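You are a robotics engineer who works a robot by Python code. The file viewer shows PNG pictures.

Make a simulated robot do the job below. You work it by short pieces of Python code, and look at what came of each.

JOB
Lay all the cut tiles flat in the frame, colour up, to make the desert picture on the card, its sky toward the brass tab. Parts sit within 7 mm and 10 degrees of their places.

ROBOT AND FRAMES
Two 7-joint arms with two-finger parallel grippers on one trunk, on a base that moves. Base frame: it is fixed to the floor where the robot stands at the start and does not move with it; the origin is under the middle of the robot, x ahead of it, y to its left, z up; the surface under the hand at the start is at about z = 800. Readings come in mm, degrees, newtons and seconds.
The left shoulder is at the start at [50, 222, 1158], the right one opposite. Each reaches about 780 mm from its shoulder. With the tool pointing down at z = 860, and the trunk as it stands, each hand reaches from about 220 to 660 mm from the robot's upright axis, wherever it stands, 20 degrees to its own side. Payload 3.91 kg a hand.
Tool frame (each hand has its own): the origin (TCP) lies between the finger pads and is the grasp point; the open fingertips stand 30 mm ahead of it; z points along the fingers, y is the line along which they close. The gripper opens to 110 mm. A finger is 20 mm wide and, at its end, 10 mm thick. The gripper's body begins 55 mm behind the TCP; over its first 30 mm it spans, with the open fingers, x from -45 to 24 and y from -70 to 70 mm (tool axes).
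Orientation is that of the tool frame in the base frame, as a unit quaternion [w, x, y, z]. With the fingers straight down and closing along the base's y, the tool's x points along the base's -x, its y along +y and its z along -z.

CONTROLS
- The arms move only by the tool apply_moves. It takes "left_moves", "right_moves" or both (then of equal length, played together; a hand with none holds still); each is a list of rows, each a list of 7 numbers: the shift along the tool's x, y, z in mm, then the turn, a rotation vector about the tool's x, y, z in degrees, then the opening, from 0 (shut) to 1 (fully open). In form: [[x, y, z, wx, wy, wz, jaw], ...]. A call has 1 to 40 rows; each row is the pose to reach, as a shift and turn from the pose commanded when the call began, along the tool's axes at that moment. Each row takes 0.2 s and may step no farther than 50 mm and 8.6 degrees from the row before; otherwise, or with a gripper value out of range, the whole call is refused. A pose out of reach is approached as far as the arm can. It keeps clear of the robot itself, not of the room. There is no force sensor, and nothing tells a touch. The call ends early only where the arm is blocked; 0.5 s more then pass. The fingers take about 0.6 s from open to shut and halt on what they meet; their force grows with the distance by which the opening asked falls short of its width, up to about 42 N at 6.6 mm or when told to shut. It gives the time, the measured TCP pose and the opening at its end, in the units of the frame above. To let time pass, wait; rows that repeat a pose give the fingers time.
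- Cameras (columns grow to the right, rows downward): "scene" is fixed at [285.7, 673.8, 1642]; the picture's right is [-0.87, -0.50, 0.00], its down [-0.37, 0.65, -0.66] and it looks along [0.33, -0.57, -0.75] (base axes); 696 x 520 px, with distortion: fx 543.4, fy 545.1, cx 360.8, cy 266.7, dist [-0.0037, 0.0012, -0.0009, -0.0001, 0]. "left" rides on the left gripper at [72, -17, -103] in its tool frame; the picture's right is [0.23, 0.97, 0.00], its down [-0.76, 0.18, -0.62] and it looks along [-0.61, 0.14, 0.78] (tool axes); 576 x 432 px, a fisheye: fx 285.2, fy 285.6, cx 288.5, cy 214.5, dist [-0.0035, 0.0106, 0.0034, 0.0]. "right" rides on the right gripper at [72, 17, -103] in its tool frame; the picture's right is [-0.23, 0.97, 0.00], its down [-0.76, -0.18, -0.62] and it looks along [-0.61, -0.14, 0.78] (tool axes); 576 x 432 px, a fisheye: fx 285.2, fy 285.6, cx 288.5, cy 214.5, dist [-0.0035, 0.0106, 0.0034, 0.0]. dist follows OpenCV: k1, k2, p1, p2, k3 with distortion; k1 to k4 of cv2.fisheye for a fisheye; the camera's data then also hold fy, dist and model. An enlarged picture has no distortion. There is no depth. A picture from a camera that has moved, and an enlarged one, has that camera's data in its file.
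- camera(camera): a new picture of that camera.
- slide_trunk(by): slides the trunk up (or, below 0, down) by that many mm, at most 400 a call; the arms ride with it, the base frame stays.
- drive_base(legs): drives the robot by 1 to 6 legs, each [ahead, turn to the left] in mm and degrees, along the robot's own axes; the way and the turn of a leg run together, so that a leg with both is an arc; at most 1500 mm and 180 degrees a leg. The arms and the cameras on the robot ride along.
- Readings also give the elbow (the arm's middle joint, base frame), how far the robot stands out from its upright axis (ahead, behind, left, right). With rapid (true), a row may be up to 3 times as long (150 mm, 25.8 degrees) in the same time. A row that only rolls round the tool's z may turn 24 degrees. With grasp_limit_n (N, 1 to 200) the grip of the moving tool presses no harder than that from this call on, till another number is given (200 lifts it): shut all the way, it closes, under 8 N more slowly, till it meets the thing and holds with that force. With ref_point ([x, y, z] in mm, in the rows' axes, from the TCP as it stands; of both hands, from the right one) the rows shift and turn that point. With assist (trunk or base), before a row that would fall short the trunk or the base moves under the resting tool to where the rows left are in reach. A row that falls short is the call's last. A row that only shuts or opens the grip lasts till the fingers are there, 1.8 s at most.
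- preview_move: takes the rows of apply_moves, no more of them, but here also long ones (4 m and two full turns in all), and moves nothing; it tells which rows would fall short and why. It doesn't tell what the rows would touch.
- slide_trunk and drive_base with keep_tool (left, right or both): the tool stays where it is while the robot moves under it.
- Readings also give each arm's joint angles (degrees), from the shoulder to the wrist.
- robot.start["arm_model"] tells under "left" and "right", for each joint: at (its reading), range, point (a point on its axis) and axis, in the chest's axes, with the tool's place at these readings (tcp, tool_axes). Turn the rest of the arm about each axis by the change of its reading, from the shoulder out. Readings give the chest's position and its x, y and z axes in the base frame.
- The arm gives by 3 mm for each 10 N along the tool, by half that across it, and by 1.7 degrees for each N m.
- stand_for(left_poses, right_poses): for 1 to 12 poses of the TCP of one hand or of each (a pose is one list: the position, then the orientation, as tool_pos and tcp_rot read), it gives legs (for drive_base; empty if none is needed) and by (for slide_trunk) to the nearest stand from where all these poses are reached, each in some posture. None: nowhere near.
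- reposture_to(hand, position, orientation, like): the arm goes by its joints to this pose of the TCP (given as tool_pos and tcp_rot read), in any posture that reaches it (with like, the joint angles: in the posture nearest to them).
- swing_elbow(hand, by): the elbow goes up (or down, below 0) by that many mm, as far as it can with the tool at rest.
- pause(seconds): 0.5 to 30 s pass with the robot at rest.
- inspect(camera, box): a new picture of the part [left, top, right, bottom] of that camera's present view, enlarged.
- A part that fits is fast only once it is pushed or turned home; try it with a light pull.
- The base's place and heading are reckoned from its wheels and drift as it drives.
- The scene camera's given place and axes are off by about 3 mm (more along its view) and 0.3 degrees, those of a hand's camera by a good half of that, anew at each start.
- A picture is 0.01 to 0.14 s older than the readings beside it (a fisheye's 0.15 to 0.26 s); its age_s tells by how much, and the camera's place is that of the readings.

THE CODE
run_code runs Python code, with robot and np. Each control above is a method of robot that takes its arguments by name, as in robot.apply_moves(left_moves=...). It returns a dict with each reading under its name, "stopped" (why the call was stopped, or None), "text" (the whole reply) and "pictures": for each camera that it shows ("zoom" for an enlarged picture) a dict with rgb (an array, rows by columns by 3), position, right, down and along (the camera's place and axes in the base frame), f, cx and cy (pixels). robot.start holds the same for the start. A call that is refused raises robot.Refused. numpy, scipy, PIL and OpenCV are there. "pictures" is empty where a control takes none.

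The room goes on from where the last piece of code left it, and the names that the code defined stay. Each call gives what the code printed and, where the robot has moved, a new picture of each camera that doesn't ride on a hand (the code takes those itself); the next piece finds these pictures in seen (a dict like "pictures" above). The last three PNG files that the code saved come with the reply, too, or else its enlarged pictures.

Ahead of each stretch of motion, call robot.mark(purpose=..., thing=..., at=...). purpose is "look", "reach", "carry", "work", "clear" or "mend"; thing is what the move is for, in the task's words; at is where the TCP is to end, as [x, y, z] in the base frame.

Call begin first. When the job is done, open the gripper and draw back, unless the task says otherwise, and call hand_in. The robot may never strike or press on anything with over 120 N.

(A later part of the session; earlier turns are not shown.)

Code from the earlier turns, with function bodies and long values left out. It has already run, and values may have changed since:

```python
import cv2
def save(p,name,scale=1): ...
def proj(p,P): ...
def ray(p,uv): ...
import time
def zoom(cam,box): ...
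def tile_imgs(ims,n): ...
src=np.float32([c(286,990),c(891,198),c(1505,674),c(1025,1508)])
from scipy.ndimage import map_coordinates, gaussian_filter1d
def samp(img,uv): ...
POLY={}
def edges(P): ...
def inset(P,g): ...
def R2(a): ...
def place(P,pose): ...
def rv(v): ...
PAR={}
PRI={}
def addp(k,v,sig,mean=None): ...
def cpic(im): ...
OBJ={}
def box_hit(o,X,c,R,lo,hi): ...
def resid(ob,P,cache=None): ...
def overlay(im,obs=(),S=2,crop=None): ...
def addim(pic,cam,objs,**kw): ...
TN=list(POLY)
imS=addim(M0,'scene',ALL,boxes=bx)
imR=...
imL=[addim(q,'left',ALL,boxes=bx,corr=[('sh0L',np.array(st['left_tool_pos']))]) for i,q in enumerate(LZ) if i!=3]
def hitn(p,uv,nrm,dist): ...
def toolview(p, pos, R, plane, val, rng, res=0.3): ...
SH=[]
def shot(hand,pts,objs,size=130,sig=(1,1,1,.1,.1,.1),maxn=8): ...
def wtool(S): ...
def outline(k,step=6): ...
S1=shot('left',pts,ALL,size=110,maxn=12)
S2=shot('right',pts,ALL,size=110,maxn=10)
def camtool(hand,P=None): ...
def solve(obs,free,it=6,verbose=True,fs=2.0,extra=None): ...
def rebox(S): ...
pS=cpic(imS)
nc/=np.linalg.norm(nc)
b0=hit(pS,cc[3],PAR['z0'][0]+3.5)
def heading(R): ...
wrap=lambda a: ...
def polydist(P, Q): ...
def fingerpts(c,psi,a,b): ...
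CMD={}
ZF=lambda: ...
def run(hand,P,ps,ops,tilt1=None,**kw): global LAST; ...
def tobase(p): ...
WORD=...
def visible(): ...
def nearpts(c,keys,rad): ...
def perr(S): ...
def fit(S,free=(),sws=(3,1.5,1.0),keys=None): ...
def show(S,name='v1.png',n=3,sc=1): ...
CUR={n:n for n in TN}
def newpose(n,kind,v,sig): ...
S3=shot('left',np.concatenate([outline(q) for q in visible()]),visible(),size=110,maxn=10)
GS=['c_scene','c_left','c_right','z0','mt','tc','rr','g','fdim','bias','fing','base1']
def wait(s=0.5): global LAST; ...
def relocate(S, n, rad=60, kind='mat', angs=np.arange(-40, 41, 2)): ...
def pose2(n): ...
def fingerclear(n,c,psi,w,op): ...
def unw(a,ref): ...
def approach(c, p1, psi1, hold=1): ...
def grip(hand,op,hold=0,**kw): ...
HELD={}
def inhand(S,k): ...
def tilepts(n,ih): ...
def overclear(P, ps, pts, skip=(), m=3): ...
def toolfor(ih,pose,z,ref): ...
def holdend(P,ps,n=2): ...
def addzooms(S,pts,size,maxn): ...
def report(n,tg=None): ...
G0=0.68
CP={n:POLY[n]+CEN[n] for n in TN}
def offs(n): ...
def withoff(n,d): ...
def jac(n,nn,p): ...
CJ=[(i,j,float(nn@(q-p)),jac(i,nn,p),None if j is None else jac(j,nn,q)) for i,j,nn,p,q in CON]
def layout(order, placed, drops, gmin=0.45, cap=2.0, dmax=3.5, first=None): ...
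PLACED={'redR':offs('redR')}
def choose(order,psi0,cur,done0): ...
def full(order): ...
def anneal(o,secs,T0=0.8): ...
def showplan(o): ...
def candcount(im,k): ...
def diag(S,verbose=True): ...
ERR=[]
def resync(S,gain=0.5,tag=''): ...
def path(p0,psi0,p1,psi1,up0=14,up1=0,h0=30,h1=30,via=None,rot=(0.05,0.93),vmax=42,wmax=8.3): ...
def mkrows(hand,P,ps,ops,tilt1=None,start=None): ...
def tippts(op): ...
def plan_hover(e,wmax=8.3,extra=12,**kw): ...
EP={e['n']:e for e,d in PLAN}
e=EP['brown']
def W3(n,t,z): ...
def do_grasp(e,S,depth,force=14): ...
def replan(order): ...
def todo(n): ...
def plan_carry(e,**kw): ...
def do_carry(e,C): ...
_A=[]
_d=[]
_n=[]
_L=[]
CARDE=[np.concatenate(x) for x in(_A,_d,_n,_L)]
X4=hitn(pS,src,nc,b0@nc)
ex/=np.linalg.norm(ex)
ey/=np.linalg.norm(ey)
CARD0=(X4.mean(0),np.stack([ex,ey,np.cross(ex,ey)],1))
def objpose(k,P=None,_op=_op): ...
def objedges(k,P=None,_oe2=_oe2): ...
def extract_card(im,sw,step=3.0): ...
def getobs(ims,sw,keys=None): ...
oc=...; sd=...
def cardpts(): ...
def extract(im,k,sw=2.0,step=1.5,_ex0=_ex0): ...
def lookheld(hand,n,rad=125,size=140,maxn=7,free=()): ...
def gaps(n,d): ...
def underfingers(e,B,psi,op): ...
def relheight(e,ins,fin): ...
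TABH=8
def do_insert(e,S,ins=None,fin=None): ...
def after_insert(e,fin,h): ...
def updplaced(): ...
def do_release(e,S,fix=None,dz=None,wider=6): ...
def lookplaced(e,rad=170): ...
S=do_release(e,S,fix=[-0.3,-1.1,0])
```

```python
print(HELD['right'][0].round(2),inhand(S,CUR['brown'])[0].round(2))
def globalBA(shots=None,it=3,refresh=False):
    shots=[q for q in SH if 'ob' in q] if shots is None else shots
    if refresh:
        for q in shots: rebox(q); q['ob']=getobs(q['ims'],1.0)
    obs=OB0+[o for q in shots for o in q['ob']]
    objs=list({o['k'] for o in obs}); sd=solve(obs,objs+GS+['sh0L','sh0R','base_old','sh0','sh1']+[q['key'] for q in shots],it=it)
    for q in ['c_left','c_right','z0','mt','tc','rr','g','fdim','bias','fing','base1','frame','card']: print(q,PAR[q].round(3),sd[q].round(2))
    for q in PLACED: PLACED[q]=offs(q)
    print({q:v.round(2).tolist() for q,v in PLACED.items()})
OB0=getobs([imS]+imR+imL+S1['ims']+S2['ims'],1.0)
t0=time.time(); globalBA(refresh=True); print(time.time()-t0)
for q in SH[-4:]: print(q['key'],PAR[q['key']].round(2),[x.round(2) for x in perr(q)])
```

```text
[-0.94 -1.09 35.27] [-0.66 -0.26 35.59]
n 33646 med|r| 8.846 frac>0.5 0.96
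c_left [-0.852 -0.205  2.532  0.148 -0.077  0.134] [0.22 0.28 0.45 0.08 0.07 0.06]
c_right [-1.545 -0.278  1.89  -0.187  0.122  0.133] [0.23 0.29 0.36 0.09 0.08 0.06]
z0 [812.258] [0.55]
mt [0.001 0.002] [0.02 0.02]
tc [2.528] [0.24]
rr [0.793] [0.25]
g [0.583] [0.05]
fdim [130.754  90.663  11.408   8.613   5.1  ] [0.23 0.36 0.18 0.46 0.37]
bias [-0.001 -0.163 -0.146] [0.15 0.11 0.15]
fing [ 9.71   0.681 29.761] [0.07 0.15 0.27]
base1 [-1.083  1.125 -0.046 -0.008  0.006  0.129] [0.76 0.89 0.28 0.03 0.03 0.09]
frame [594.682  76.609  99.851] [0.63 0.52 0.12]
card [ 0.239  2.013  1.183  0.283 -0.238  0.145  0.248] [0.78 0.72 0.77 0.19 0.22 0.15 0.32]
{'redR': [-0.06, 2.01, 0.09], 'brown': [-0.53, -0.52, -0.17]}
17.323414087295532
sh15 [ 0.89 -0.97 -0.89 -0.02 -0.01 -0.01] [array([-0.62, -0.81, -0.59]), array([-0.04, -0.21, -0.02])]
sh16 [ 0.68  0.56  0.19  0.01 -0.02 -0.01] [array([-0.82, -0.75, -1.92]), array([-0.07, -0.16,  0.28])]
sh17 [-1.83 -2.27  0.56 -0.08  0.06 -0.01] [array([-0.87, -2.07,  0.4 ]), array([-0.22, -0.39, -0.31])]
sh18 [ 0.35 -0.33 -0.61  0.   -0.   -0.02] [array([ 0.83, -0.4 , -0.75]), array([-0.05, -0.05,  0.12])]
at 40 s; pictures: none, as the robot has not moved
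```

```python
for k_,ob_ in OBJ.items():
    if ob_['kind']=='held': print(k_,PAR[k_]); ob_['kind']='hand'; PAR[k_]=np.zeros(6)
def do_release(e,S,fix=None,dz=None,wider=6):
    hand=e['hand'];n=e['n']; resync(S,0.75 if fix is not None else 0.4,'placed'); c=CMD[hand]; op=min(110,e['w']+wider); guess=None
    if fix is not None:
        t,Ro=objpose(CUR[n]); p,R=wtool(S); tg=withoff(n,np.array(fix,float)); da=wrap(tg[2]-heading(Ro)); da=0 if abs(da)<0.4 else da
        B=np.r_[tg[:2]+R2(da)@(p-t)[:2],p[2]+(dz or 0)]; P=np.array([c['p']+(B-c['p'])*0.6,B,B,B,B]); ps=np.full(5,c['psi']+da); ops=[0,0,0,op,op]
        robot.mark(purpose='carry',thing=WORD[n],at=tobase(B)); guess=np.r_[tg[:2],heading(Ro)+da]
    else:
        P=np.array([c['p']]*2); ps=np.full(2,c['psi']); ops=[op,op]; robot.mark(purpose='clear',thing=WORD[n],at=tobase(c['p']))
    run(hand,P,ps,ops,None)
    return lookplaced(e,guess=guess)
def lookplaced(e,rad=170,guess=None):
    hand=e['hand'];n=e['n']; c=CMD[hand]; k=newpose(n,'floor',pose2(n) if guess is None else guess,[2,2,3])
    keys=[q for q in visible() if q=='frame' or np.linalg.norm(objpose(q)[0][:2]-c['p'][:2])<rad+90]
    S=shot(hand,outline(k,4),keys,size=140,maxn=2,sig=(1.5,1.5,1.5,.15,.15,.15)); S['cmd']=dict(c)
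    addzooms(S,nearpts(c['p'],keys,90),140,2); addzooms(S,nearpts(c['p'],keys,rad),160,4); addzooms(S,cardpts(),150,2)
    fr=[CUR[q] for q in PLACED if q!=n]
    for q in fr: PRI[q]=(PAR[q].copy(),np.array([.2,.2,.2]))
    fit(S,[k]+fr); diag(S); report(n); PLACED[n]=offs(n); updplaced(); print('gaps',gaps(n,PLACED[n])); resync(S,0.3,'released'); return S
for q in PLACED: PRI[CUR[q]]=(PAR[CUR[q]].copy(),np.array([2.,2,2]))
globalBA(it=12)
for q in SH[-4:]: print(q['key'],PAR[q['key']].round(2),[x.round(2) for x in perr(q)])
```

```text
brown#3 [-0.0589501   0.01616064  0.00853576  0.05678403 -0.79080571  3.57532781]
n 33646 med|r| 0.068 frac>0.5 0.02
c_left [-0.674 -0.333  2.8    0.136 -0.138  0.091] [0.2  0.22 0.36 0.05 0.06 0.05]
c_right [-1.394 -0.438  1.853 -0.221  0.081  0.117] [0.14 0.17 0.24 0.04 0.04 0.05]
z0 [812.737] [0.41]
mt [0.003 0.003] [0.02 0.02]
tc [2.512] [0.05]
rr [0.468] [0.09]
g [0.632] [0.01]
fdim [130.558  90.547  11.318   8.903   5.139] [0.04 0.03 0.04 0.06 0.06]
bias [-0.136 -0.294 -0.183] [0.03 0.02 0.03]
fing [ 9.711  0.638 29.754] [0.07 0.13 0.26]
base1 [-1.397  1.223  0.01  -0.003  0.     0.164] [0.69 0.75 0.27 0.02 0.02 0.07]
frame [594.282  76.4    99.845] [0.46 0.47 0.07]
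card [-0.491  1.331  1.344  0.272 -0.195  0.158  0.122] [0.47 0.61 0.43 0.03 0.04 0.07 0.04]
{'redR': [0.03, 1.38, 0.05], 'brown': [-0.48, -0.32, -0.06]}
sh15 [ 0.98 -1.19 -0.59 -0.14  0.02 -0.02] [array([-0.8 , -0.62, -0.19]), array([-0.16, -0.2 ,  0.01])]
sh16 [ 0.6   0.68  0.28  0.04  0.02 -0.09] [array([-1.33, -0.35, -1.74]), array([-0.03, -0.12,  0.23])]
sh17 [-1.66 -1.11 -0.09 -0.04  0.09 -0.04] [array([-1.13, -0.63, -0.15]), array([-0.17, -0.37, -0.3 ])]
sh18 [ 0.33 -0.27 -0.72  0.12  0.05 -0.05] [array([ 0.38, -0.06, -0.77]), array([ 0.07, -0.  ,  0.13])]
at 40 s; pictures: none, as the robot has not moved
```

```python
def do_hover(e,P,ps,ops,rad=130):
    hand=e['hand'];n=e['n']; robot.mark(purpose='reach',thing=WORD[n],at=tobase(P[-1]-[0,0,16]))
    run(hand,P,ps,ops,[0,0,0]); k=CUR[n]; PRI[k]=(PAR[k].copy(),np.array([1.,1,1]))
    c=CMD[hand]; keys=[q for q in visible() if q=='frame' or np.linalg.norm(objpose(q)[0][:2]-c['p'][:2])<rad+90]
    S=shot(hand,outline(k,4),keys,size=140,maxn=2,sig=(1.5,1.5,1.5,.15,.15,.15)); S['cmd']=dict(c); addzooms(S,nearpts(c['p'],keys,rad),150,3); addzooms(S,cardpts(),150,1)
    fit(S,[k]); S['diag']=diag(S); S['ok']=S['diag'].get(n,0)>0.7 and min(S['diag'].values())>0.55; return S
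e=EP['redL']; P,ps,ops=plan_hover(e)
S=do_hover(e,P,ps,ops); show(S,sc=0.7)
Sl=shot('left',np.concatenate([outline(q) for q in ('frame',CUR['brown'],CUR['redR'])]),visible(),size=96,maxn=6); Sl['cmd']=dict(CMD['left'])
for q in PLACED: PRI[CUR[q]]=(PAR[CUR[q]].copy(),np.array([2.,2,2]))
sv={q:PAR[CUR[q]].copy() for q in PLACED}
fit(Sl,[CUR[q] for q in PLACED],sws=(2,1.2)); print({q:offs(q).round(2) for q in PLACED})
for q in sv: PAR[CUR[q]]=sv[q].copy()
u=proj(pS,objpose(CUR['brown'])[0]); u=(u/6+[90,135]); zs=zoom('scene',[u[0]-58,u[1]-43,u[0]+58,u[1]+43]); imz=addim(zs,'scene',visible())
oz=getobs([imz],1.5); print([(o['k'],len(o['e']),np.median(resid(o,PAR)).round(2)) for o in oz]); solve(oz,[CUR['brown']]); print(offs('brown'))
for q in sv: PAR[CUR[q]]=sv[q].copy()
save(tile_imgs([overlay(imz,oz,1),zs['rgb']]+[overlay(i,Sl['ob'],1) for i in Sl['ims'][:4]],3),'v2.png')
```

```text
redL 15 rows {'card': 27.6, 'sill': 193.5, 'wall': 230.5, 'counter': 64.4} (16.7, 'redL') every row is in reach
run right 15 rows t=42.8 stop=None read-cmd [ 2.   0.5 -1.6] [0.03 0.23 0.32] op 52.3 j [56.7, 72.2, -72.5, 114.8, -104.8, 81.3, 66.8] chest z 1157.4
["right joints allow a turn about the tool's z of: [100.0, -240.0]"]
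n 530 med|r| 0.042 frac>0.5 0.02
sh19 true-read [ 0.25 -0.97  0.51  0.11 -0.07  0.01] true-cmd [ 2.03  0.16 -1.2 ] [0.2  0.15 0.17] sd [0.08 0.06 0.12 0.04 0.04 0.03]
  seen ['blue5', 'orangeL', 'purple', 'redL']  
n 1952 med|r| 0.097 frac>0.5 0.02
sh20 true-read [ 0.27  0.59 -0.86  0.02  0.   -0.  ] true-cmd [ 0.22 -0.02  0.55] [ 0.02  0.07 -0.01] sd [0.14 0.14 0.17 0.02 0.02 0.01]
{'redR': array([-0.02,  1.53,  0.  ]), 'brown': array([-0.35, -0.51, -0.3 ])}
[('frame', 23, np.float64(-0.13)), ('redR#7', 38, np.float64(-0.13)), ('brown#4', 89, np.float64(0.01)), ('card', 198, np.float64(-0.02))]
n 348 med|r| 0.062 frac>0.5 0.00
[-0.52289257 -0.37892007 -0.10892916]
at 43 s; pictures: scene, v1.png
```

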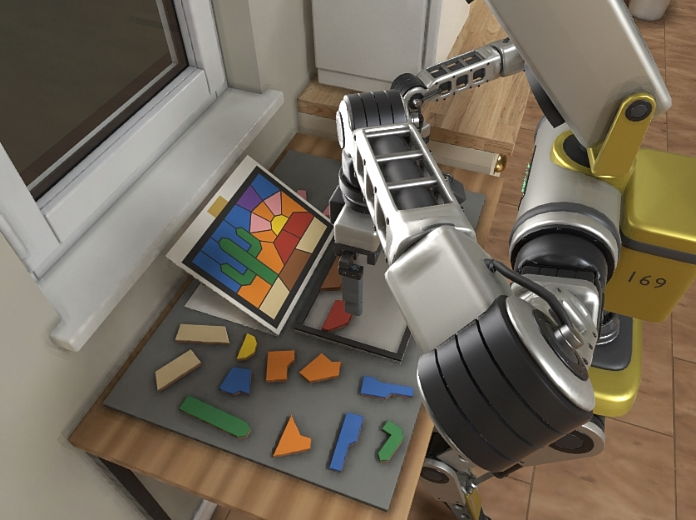

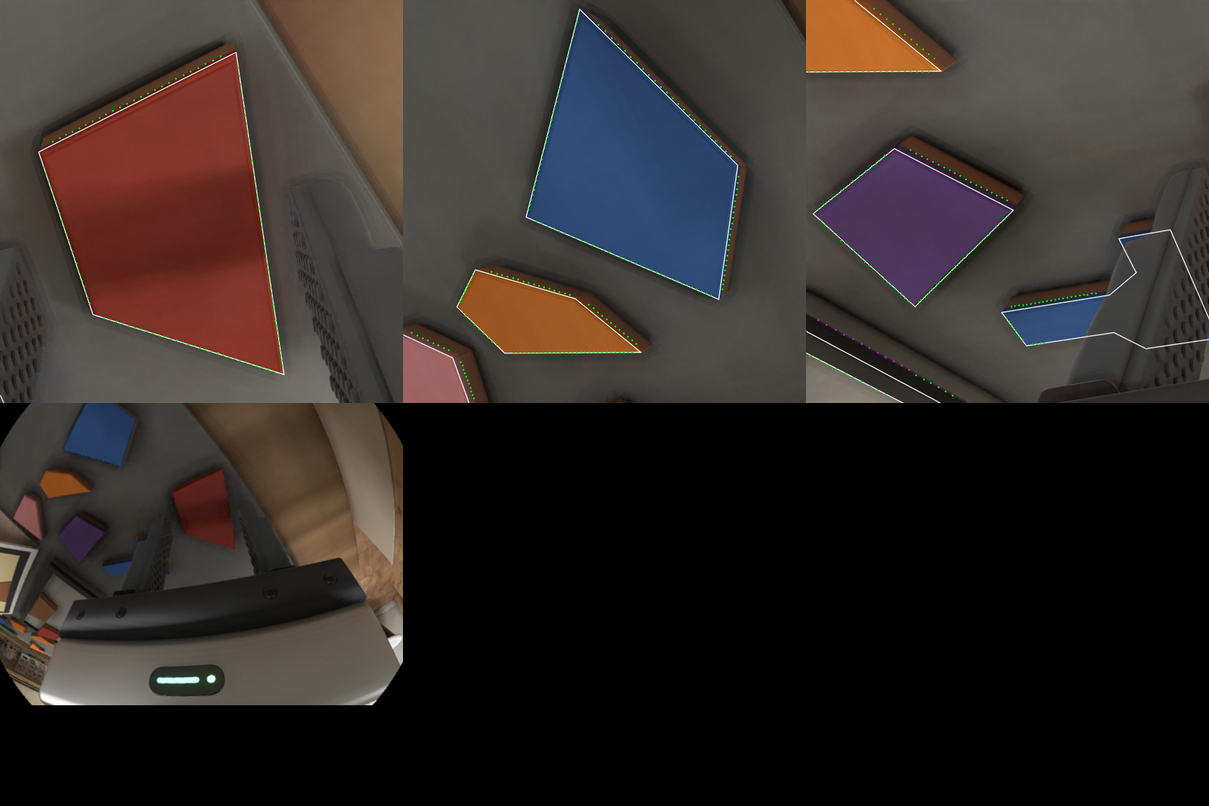

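```python
S=do_grasp(e,S,4.0)
C=plan_carry(e)
if C['ok']: S=do_carry(e,C); show(S,sc=0.8)
```

```text
finger room {} move [ -1.1  -0.4 -15.2] -0.2
run right 7 rows t=45.3 stop=None read-cmd [ 0.9  0.3 -0.4] [0.03 0.23 0.29] op 40.1 j [55.1, 71.8, -73.3, 113.9, -106.4, 79.3, 66.7] chest z 1157.4
["right joints allow a turn about the tool's z of: [100.0, -240.0]"]
n 464 med|r| 0.026 frac>0.5 0.00
sh21 true-read [-0.08 -0.12 -0.82  0.02 -0.02  0.09] true-cmd [ 1.08 -0.68 -0.02] [0.08 0.2  0.23] sd [0.06 0.05 0.1  0.04 0.06 0.03]
  seen ['blue5', 'orangeL', 'purple', 'blue3', 'redL']  
depth 4.0 opening 40.1 width 40.6 tile moved [-0.09 -0.39  0.19]
room {'redL': 2.0, 'tanL': 1.6, 'orangeR': 1.9, 'sun': 2.0, 'blue1': 2.0, 'blue4': 2.0, 'orangeB': 2.0, 'armL': 2.0, 'tanR': 1.6, 'blue2': 2.0, 'trunk': 2.0, 'orangeC': 2.0, 'orangeT': 2.0, 'purple': 1.8, 'blue3': 1.9, 'pinkL': 2.0, 'blue5': 1.5, 'orangeL': 2.0, 'armR': 2.0, 'pinkR': 1.5}
redL 20 rows {'card': 63.4, 'sill': 181.6, 'wall': 218.6, 'counter': 63.1} (4.1, 'redR') every row is in reach tilt [-0.22 -0.02  0.  ]
run right 20 rows t=49.4 stop=None read-cmd [-1.1 -0.7 -3.4] [-0.27 -0.03  0.01] op 40.1 j [70.0, 12.0, -87.2, 98.9, -109.6, 92.1, -3.7] chest z 1158.3
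["right joints allow a turn about the tool's z of: [190.0, -170.0]"]
n 1218 med|r| 0.032 frac>0.5 0.01
sh22 true-read [ 0.21 -1.03  1.4  -0.05  0.03  0.04] true-cmd [ 0.24 -1.93 -1.97] [-0.34 -0.1  -0.17] sd [0.04 0.05 0.03 0.03 0.02 0.01]
in-hand change [ 1.23 -0.09 -0.61  0.84 -2.44 -0.01] sd [0.08 0.08 0.13 0.3  0.17 0.14]
  seen ['redR', 'brown', 'redL']  
redL off (picture x,y) [-1.39  0.73] turn -0.15 worst corner 1.63 bottom above floor 10.72..14.42
  moved? redR [0.03 1.38 0.05] [ 0.11  1.73 -0.05]
at 49 s; pictures: scene, v1.png
```

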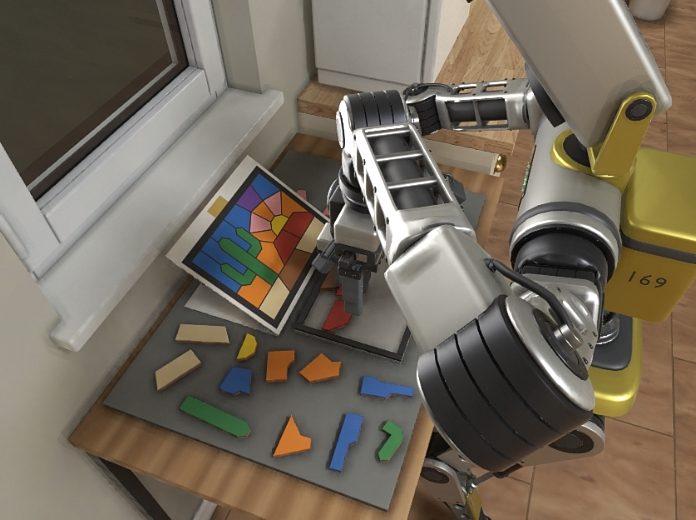

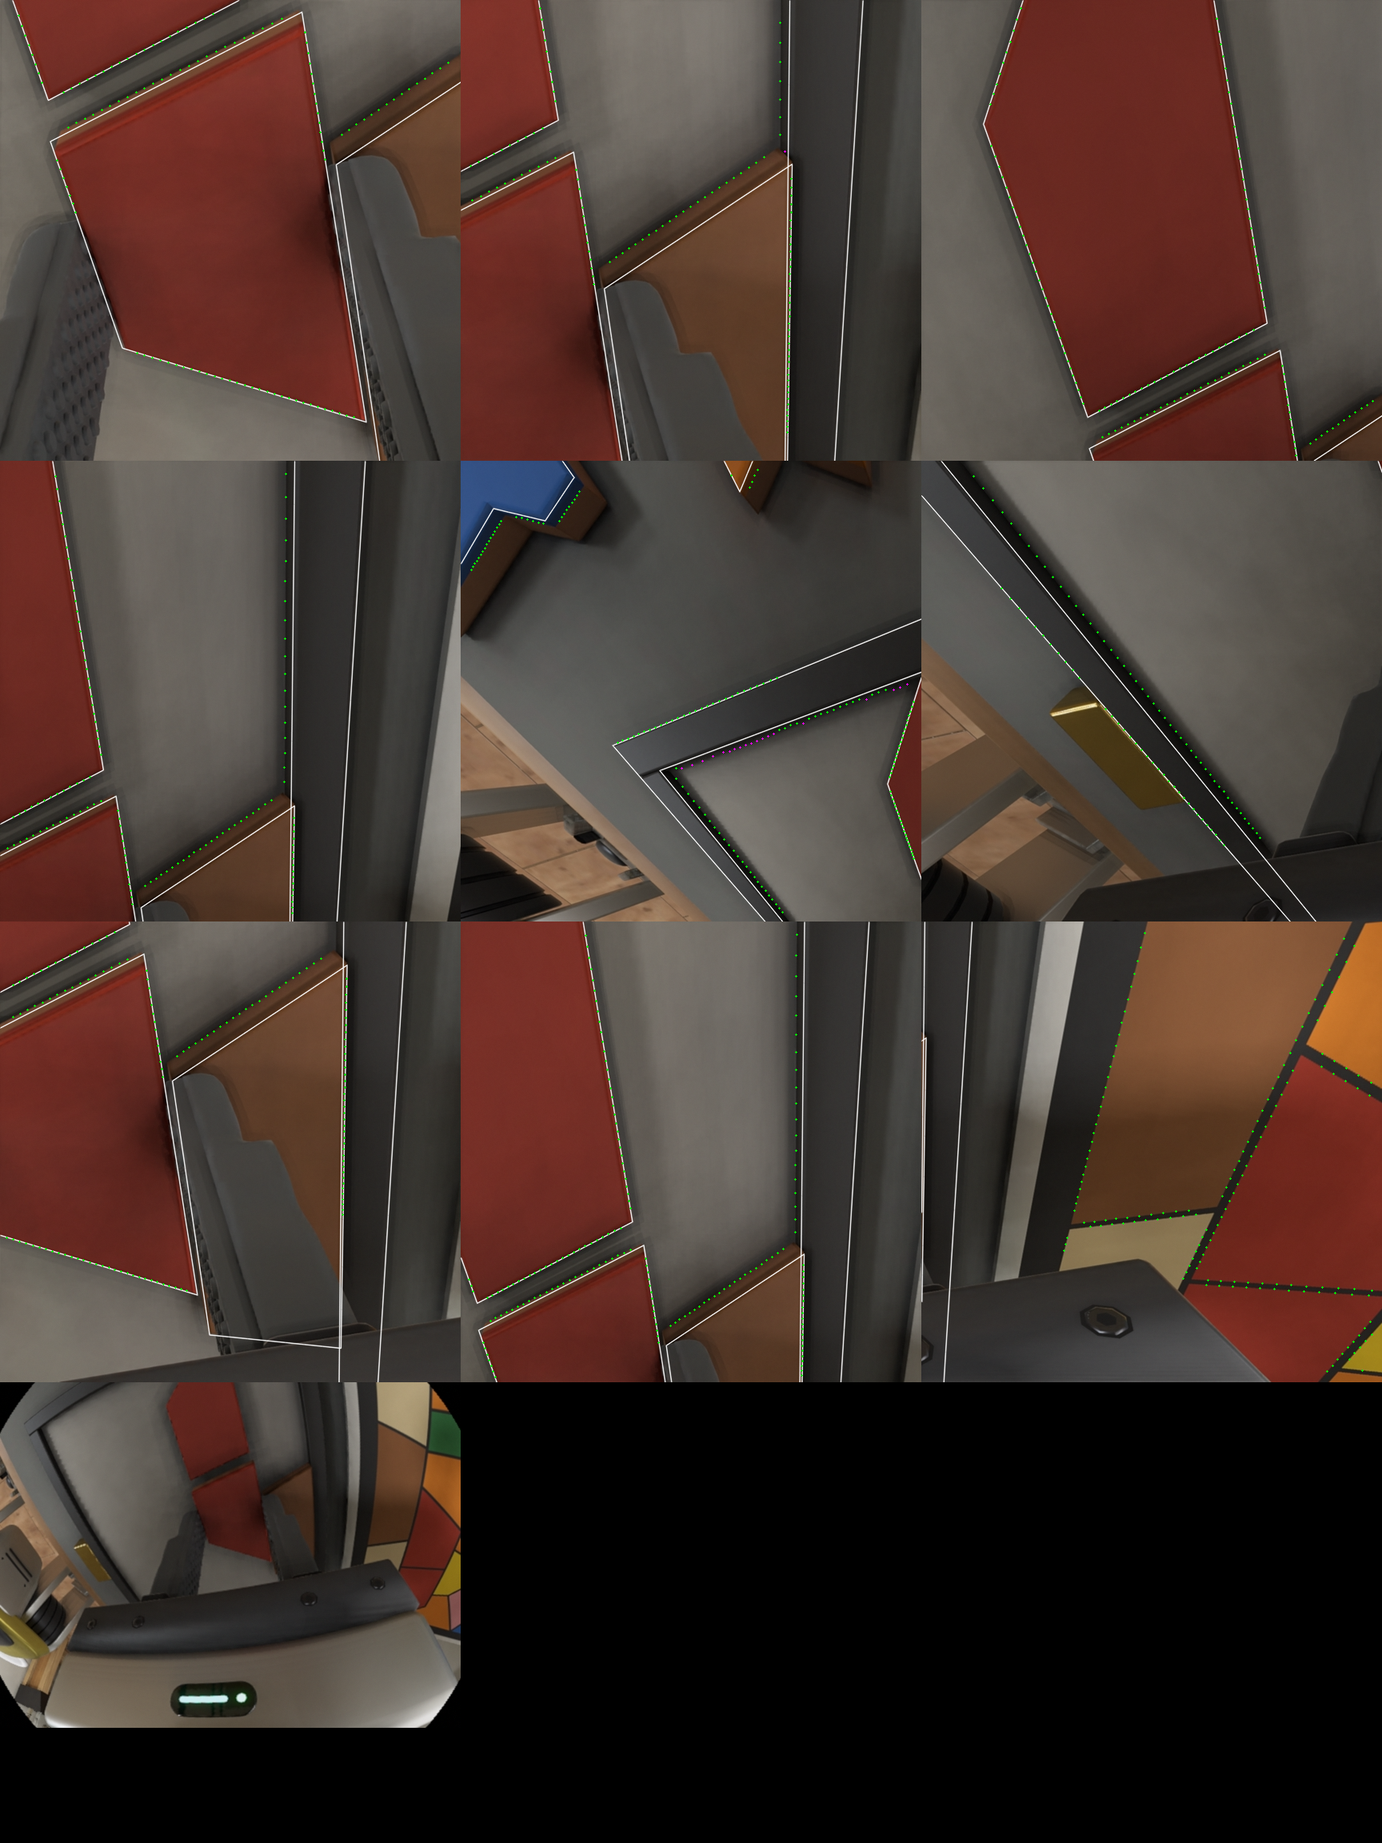

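```python
Sg_=[q for q in SH if q['key']=='sh21'][0]
def tv_(S_):
    o,Rc=camtool(S_['hand']); out=None
    for im in S_['ims']:
        z=dict(im['pic']); z.update(position=o,right=Rc[:,0],down=Rc[:,1],along=Rc[:,2]); v=toolview(z,np.zeros(3),np.eye(3),'z',26,(-35,35,-50,50),0.12)
        if out is None: out=v
        else: m=(out.max(-1)<5); out[m]=v[m]
    return out
def tvz(S_,z0=26,rng=(-35,35,-50,50),res=0.1):
    o,Rc=camtool(S_['hand']); a=np.arange(rng[0],rng[1],res); b=np.arange(rng[2],rng[3],res); A_,B_=np.meshgrid(a,b); L=np.stack([B_,A_,np.full_like(A_,z0)],-1); out=np.zeros(A_.shape+(3,),np.uint8)
    for im in S_['ims'][::-1]:
        z=dict(im['pic']); z.update(position=o,right=Rc[:,0],down=Rc[:,1],along=Rc[:,2]); uv=proj(z,L).astype(np.float32); m=((uv>1)&(uv<574)).all(-1)
        out[m]=cv2.remap(z['rgb'],uv[...,0],uv[...,1],cv2.INTER_LINEAR)[m]
    return np.clip(out*1.6,0,255).astype(np.uint8)
a=tvz(Sg_);b=tvz(S); save(np.concatenate([a,b,(a//2+b//2)],1),'v1.png',0.9)
```

```text
at 49 s; pictures: v1.png
```

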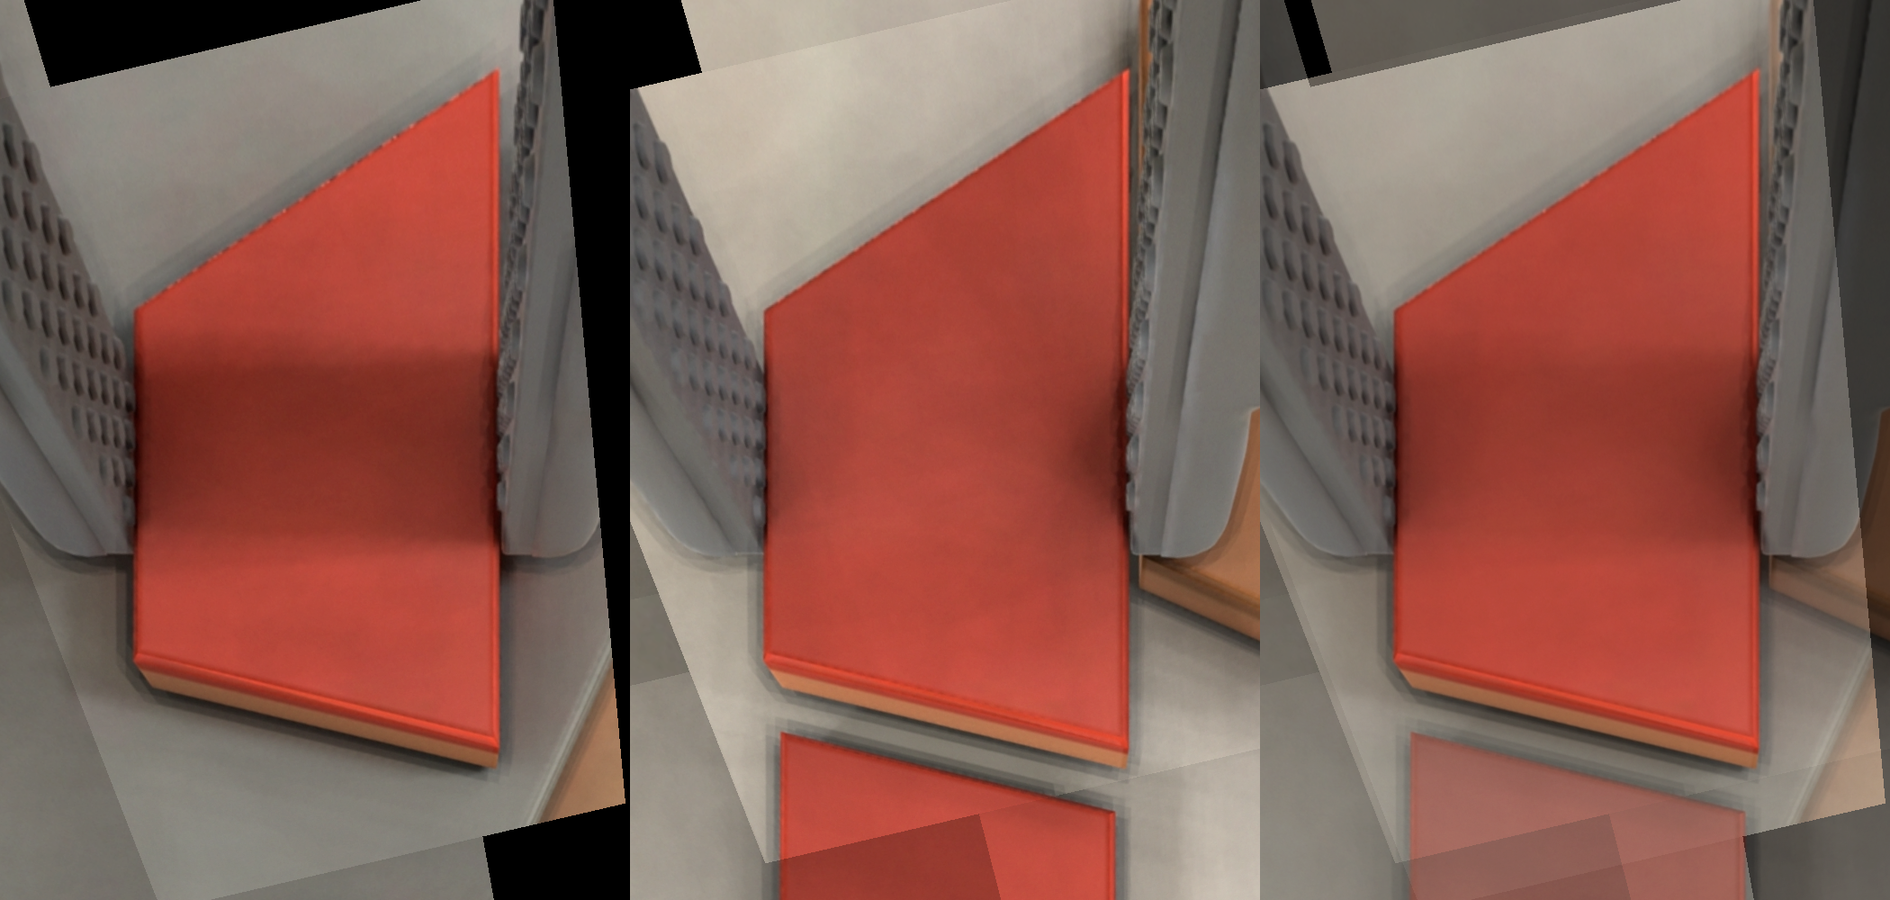

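```python
def farres(S,k):
    r=[resid(o,PAR)[~o['near']] for o in S['ob'] if o['k']==k]; r=np.concatenate(r) if r else np.zeros(0); nc=sum(candcount(im,k) for im in S['ims'])
    return (float(np.percentile(np.abs(r),85)) if len(r) else 9.),len(r)/max(nc,1)
def fitheld(S,k,free):
    PAR[k][:]=0; fit(S,list(free),sws=(3,1.5,0.9)); q,cov=farres(S,k)
    if q>0.22 or cov<0.7:
        print('  held tile differs from the grip: %.2f %.2f'%(q,cov)); PRI[k]=(np.zeros(6),np.array([.6,.3,.3,.4,.8,1]))
        for sw in(2,1.2,0.8):
            ob=getobs(S['ims'],sw,[k])
            for o in ob: o['w']=np.where(o['near'],0.15,1)
            solve(ob,[k],verbose=False)
        fit(S,list(free),sws=(0.9,)); print('  in-hand change',PAR[k].round(2),farres(S,k)); S['slip']=PAR[k].copy()
    else: print('  no slip (%.2f)'%q); S['slip']=np.zeros(6); PRI[k]=(np.zeros(6),np.full(6,.05))
    HELD[S['hand']]=inhand(S,k)
def lookheld(hand,n,rad=125,size=140,maxn=7,free=()):
    c=CMD[hand]; keys=[q for q in visible() if OBJ[q]['name']!=n and(q=='frame' or np.linalg.norm(objpose(q)[0][:2]-c['p'][:2])<rad+90)]
    ih=HELD[hand]; own=tilepts(n,ih)@c['R'].T+c['p']+[0,0,10]
    S=shot(hand,own,[],size=size,maxn=2,sig=(1.5,1.5,1.5,.15,.15,.15)); S['cmd']=dict(c)
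    addzooms(S,nearpts(c['p'],keys,90),size,2); addzooms(S,nearpts(c['p'],keys,rad),size+20,3); addzooms(S,cardpts(),150,1)
    k=newpose(n,'hand',np.zeros(6),[.1,.1,.1,.1,.1,.1]); OBJ[k].update(S=S,t=ih[0],R=ih[1])
    for im in S['ims']+[S['imf']]: im['objs']=keys+[k]
    fitheld(S,k,free); return S
fitheld(S,CUR['redL'],[CUR[q] for q in PLACED]); report('redL'); updplaced()
S=do_insert(e,S); show(S,sc=0.7)
```

```text
n 1210 med|r| 0.033 frac>0.5 0.01
sh22 true-read [ 0.21 -1.04  1.4  -0.05  0.03  0.04] true-cmd [ 0.24 -1.93 -1.97] [-0.34 -0.1  -0.17] sd [0.04 0.05 0.03 0.03 0.02 0.01]
  no slip (0.05)
redL off (picture x,y) [-2.63  0.65] turn -0.17 worst corner 2.79 bottom above floor 11.85..12.31
room {'redL': 2.0, 'tanL': 1.5, 'orangeR': 1.9, 'sun': 2.0, 'blue1': 2.0, 'blue4': 2.0, 'orangeB': 2.0, 'armL': 2.0, 'tanR': 1.6, 'blue2': 2.0, 'trunk': 2.0, 'orangeC': 2.0, 'orangeT': 2.0, 'purple': 1.6, 'blue3': 1.8, 'pinkL': 1.9, 'blue5': 1.4, 'orangeL': 2.0, 'armR': 2.0, 'pinkR': 1.4}
insert [-0.3  0.6 -0. ] {'redR': 2.0, 'brown': 2.2} final [-0.   0.6 -0. ] {'redR': 1.7, 'brown': 2.2} height 5.0 ['brown']
run right 7 rows t=50.9 stop=None read-cmd [-0.2  1.6 -0.1] [-0.03  0.08  0.35] op 40.1 j [69.4, 11.6, -87.6, 98.0, -110.2, 91.1, -4.5] chest z 1158.3
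["right joints allow a turn about the tool's z of: [190.0, -170.0]"]
n 925 med|r| 0.037 frac>0.5 0.03
sh23 true-read [-0.99 -0.75 -1.11  0.04 -0.04  0.01] true-cmd [0.52 1.58 0.11] [-0.01  0.03  0.13] sd [0.04 0.04 0.03 0.03 0.02 0.01]
  no slip (0.05)
  seen ['redR', 'brown', 'redL']  
redL off (picture x,y) [ 1.19 -0.18] turn 0.13 worst corner 1.26 bottom above floor 5.11..5.14
error to aim [ 1.19 -0.76  0.13] gaps {'redR': 0.7, 'brown': 1.3}
at 51 s; pictures: scene, v1.png
```

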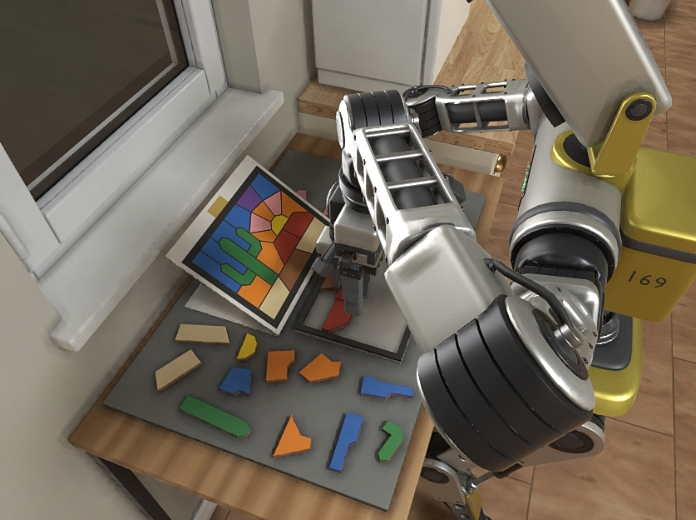

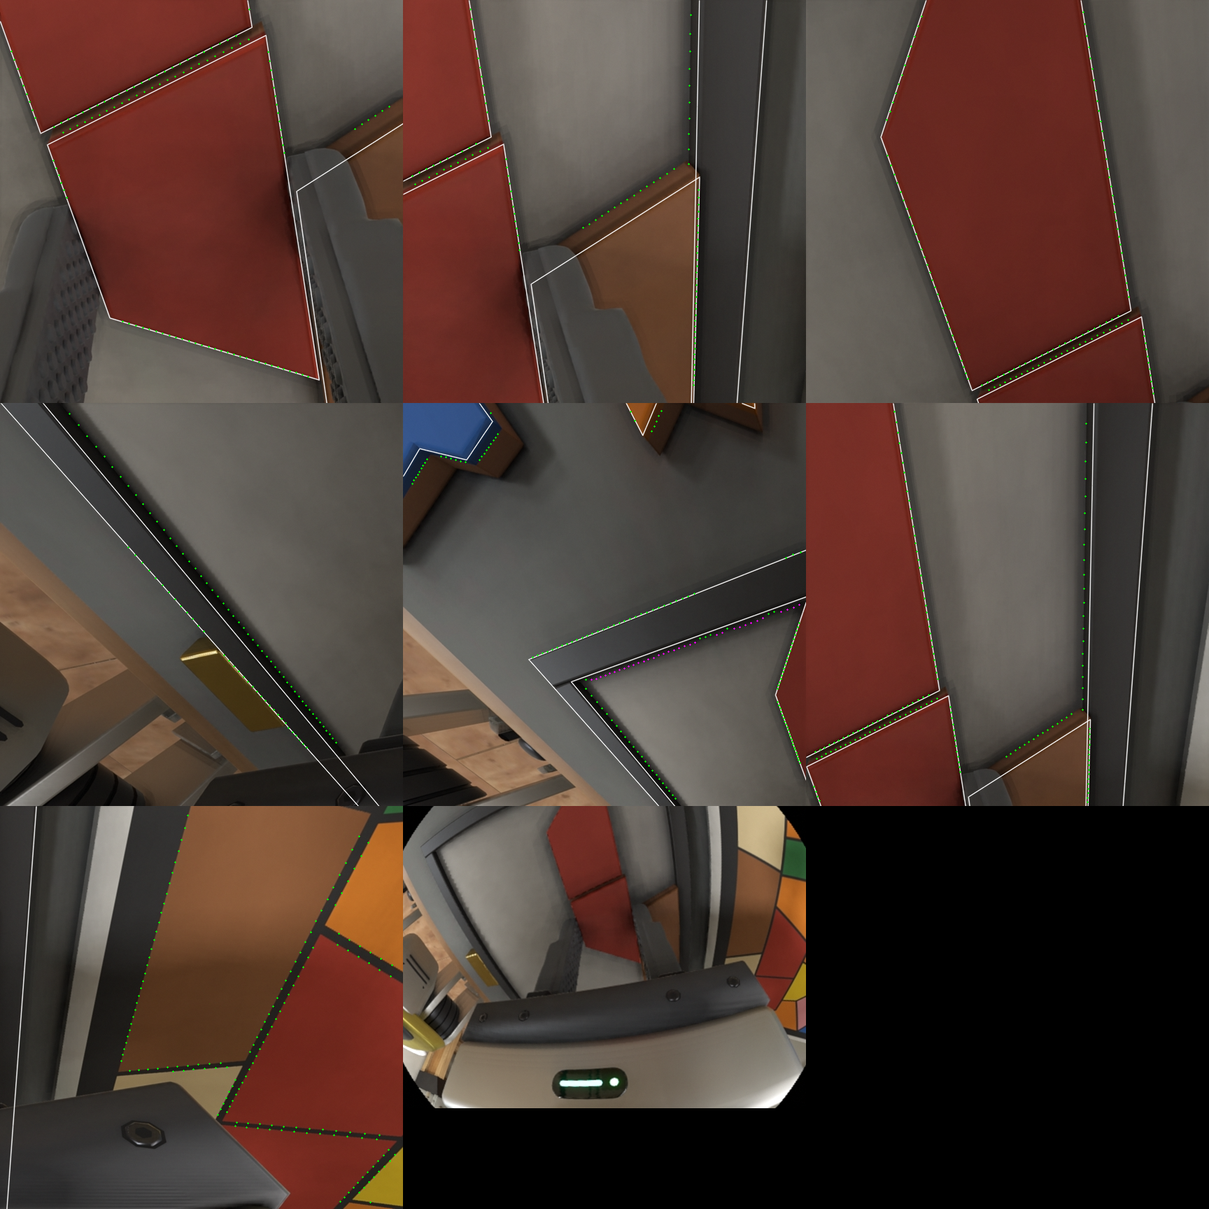

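```python
p_before=wtool(S)[0]; wait(0.6); S=after_insert(e,S['fin'],S['h']); print((wtool(S)[0]-p_before).round(2))
```

```text
n 925 med|r| 0.035 frac>0.5 0.03
sh24 true-read [-1.   -0.7  -0.99  0.06 -0.04  0.02] true-cmd [0.43 1.65 0.31] [0.02 0.02 0.15] sd [0.04 0.04 0.03 0.03 0.02 0.01]
  no slip (0.05)
  seen ['redR', 'brown', 'redL']  
redL off (picture x,y) [ 1.29 -0.12] turn 0.15 worst corner 1.36 bottom above floor 5.31..5.35
error to aim [ 1.29 -0.7   0.15] gaps {'redR': 0.6, 'brown': 1.3}
[-0.09  0.07  0.2 ]
at 52 s; pictures: scene, 329_zoom.png, 330_zoom.png, 331_zoom.png
```

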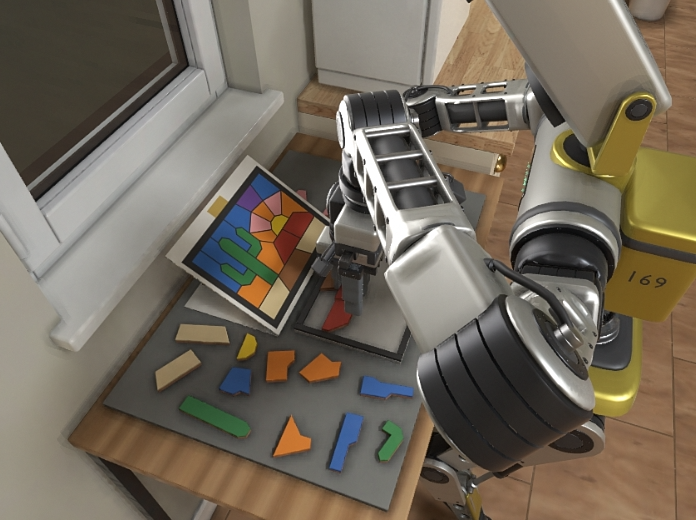

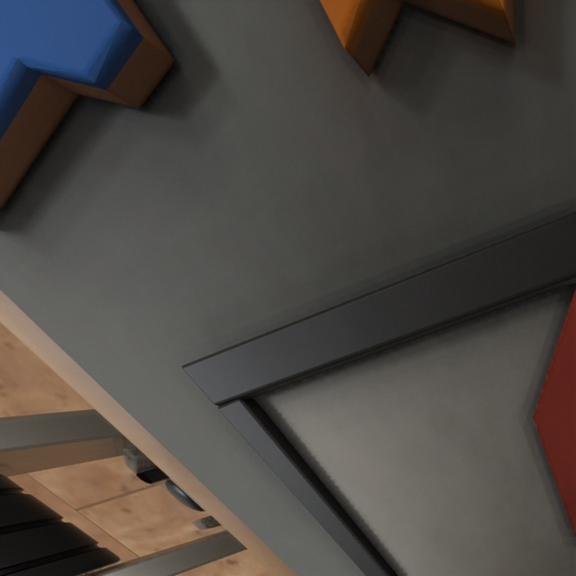

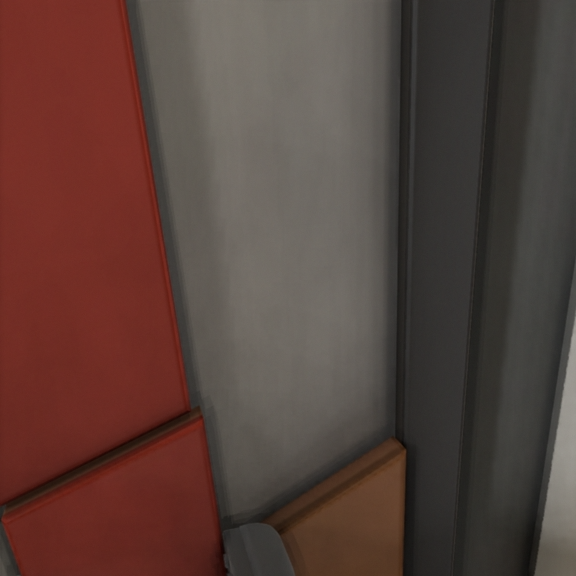

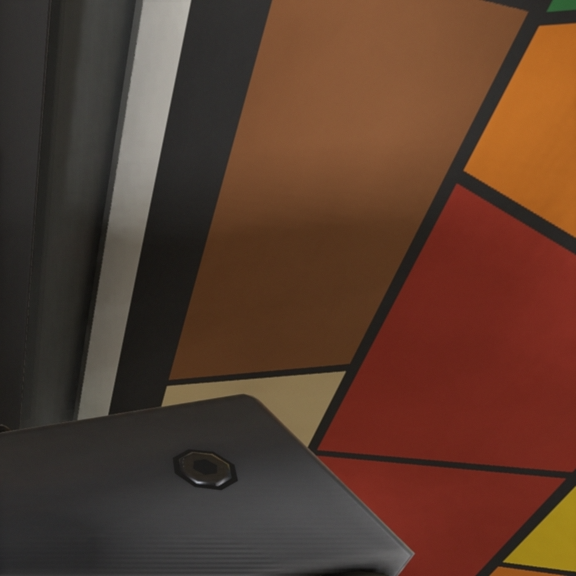

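```python
G0=0.63
def quiet(): save(np.zeros((4,4,3),np.uint8),'v1.png')
def brief(S): save(tile_imgs([overlay(i,S['ob'],1) for i in S['ims'][:2]]+[S['full']['rgb']],3),'v1.png',0.8)
S=do_release(e,S,fix=[0.8,1.2,0]); brief(S)
for h,tag,v,j,p in ERR: print(h,tag,v.round(2))
```

```text
run right 5 rows t=52.6 stop=None read-cmd [-0.3 -0.3 -0.1] [-0.05  0.06  0.24] op 46.1 j [69.4, 11.8, -87.6, 98.4, -110.2, 91.2, -4.2] chest z 1158.3
["right joints allow a turn about the tool's z of: [190.0, -170.0]"]
n 1330 med|r| 0.037 frac>0.5 0.04
sh25 true-read [ 0.98 -1.57 -0.47  0.03 -0.03 -0.08] true-cmd [-0.14  0.04  0.94] [0.04 0.01 0.05] sd [0.04 0.03 0.03 0.02 0.02 0.01]
  seen ['redR', 'brown', 'redL']  
redL off (picture x,y) [0.63 1.51] turn 0.12 worst corner 1.72 bottom above floor 0.00..0.01
  moved? redR [ 0.18  1.7  -0.1 ] [ 0.69  1.64 -0.23]
gaps {'redR': 1.3, 'brown': 3.0}
right pickhover [ 0.73  0.64  2.54 -0.28  0.39 -0.27]
right grasp [-0.64 -0.05  1.84 -0.2   0.05 -0.16]
right placehover [-1.51  0.14  0.36 -0.18  0.07  0.04]
right placed [-2.56 -0.26  0.88 -0.31 -0.28 -0.33]
right released [-2.16 -0.    0.37 -0.16 -0.21 -0.14]
right pickhover [-0.16  0.05 -0.5  -0.04 -0.04 -0.05]
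right grasp [ 0.31 -0.67 -0.16 -0.02  0.12  0.13]
right placehover [-0.2  -2.13 -2.12 -0.41 -0.13 -0.2 ]
right placed [ 0.17  0.01 -1.31 -0.31 -0.08 -0.  ]
right released [-0.09 -0.36 -0.45 -0.28 -0.08  0.01]
at 53 s; pictures: scene, v1.png
```

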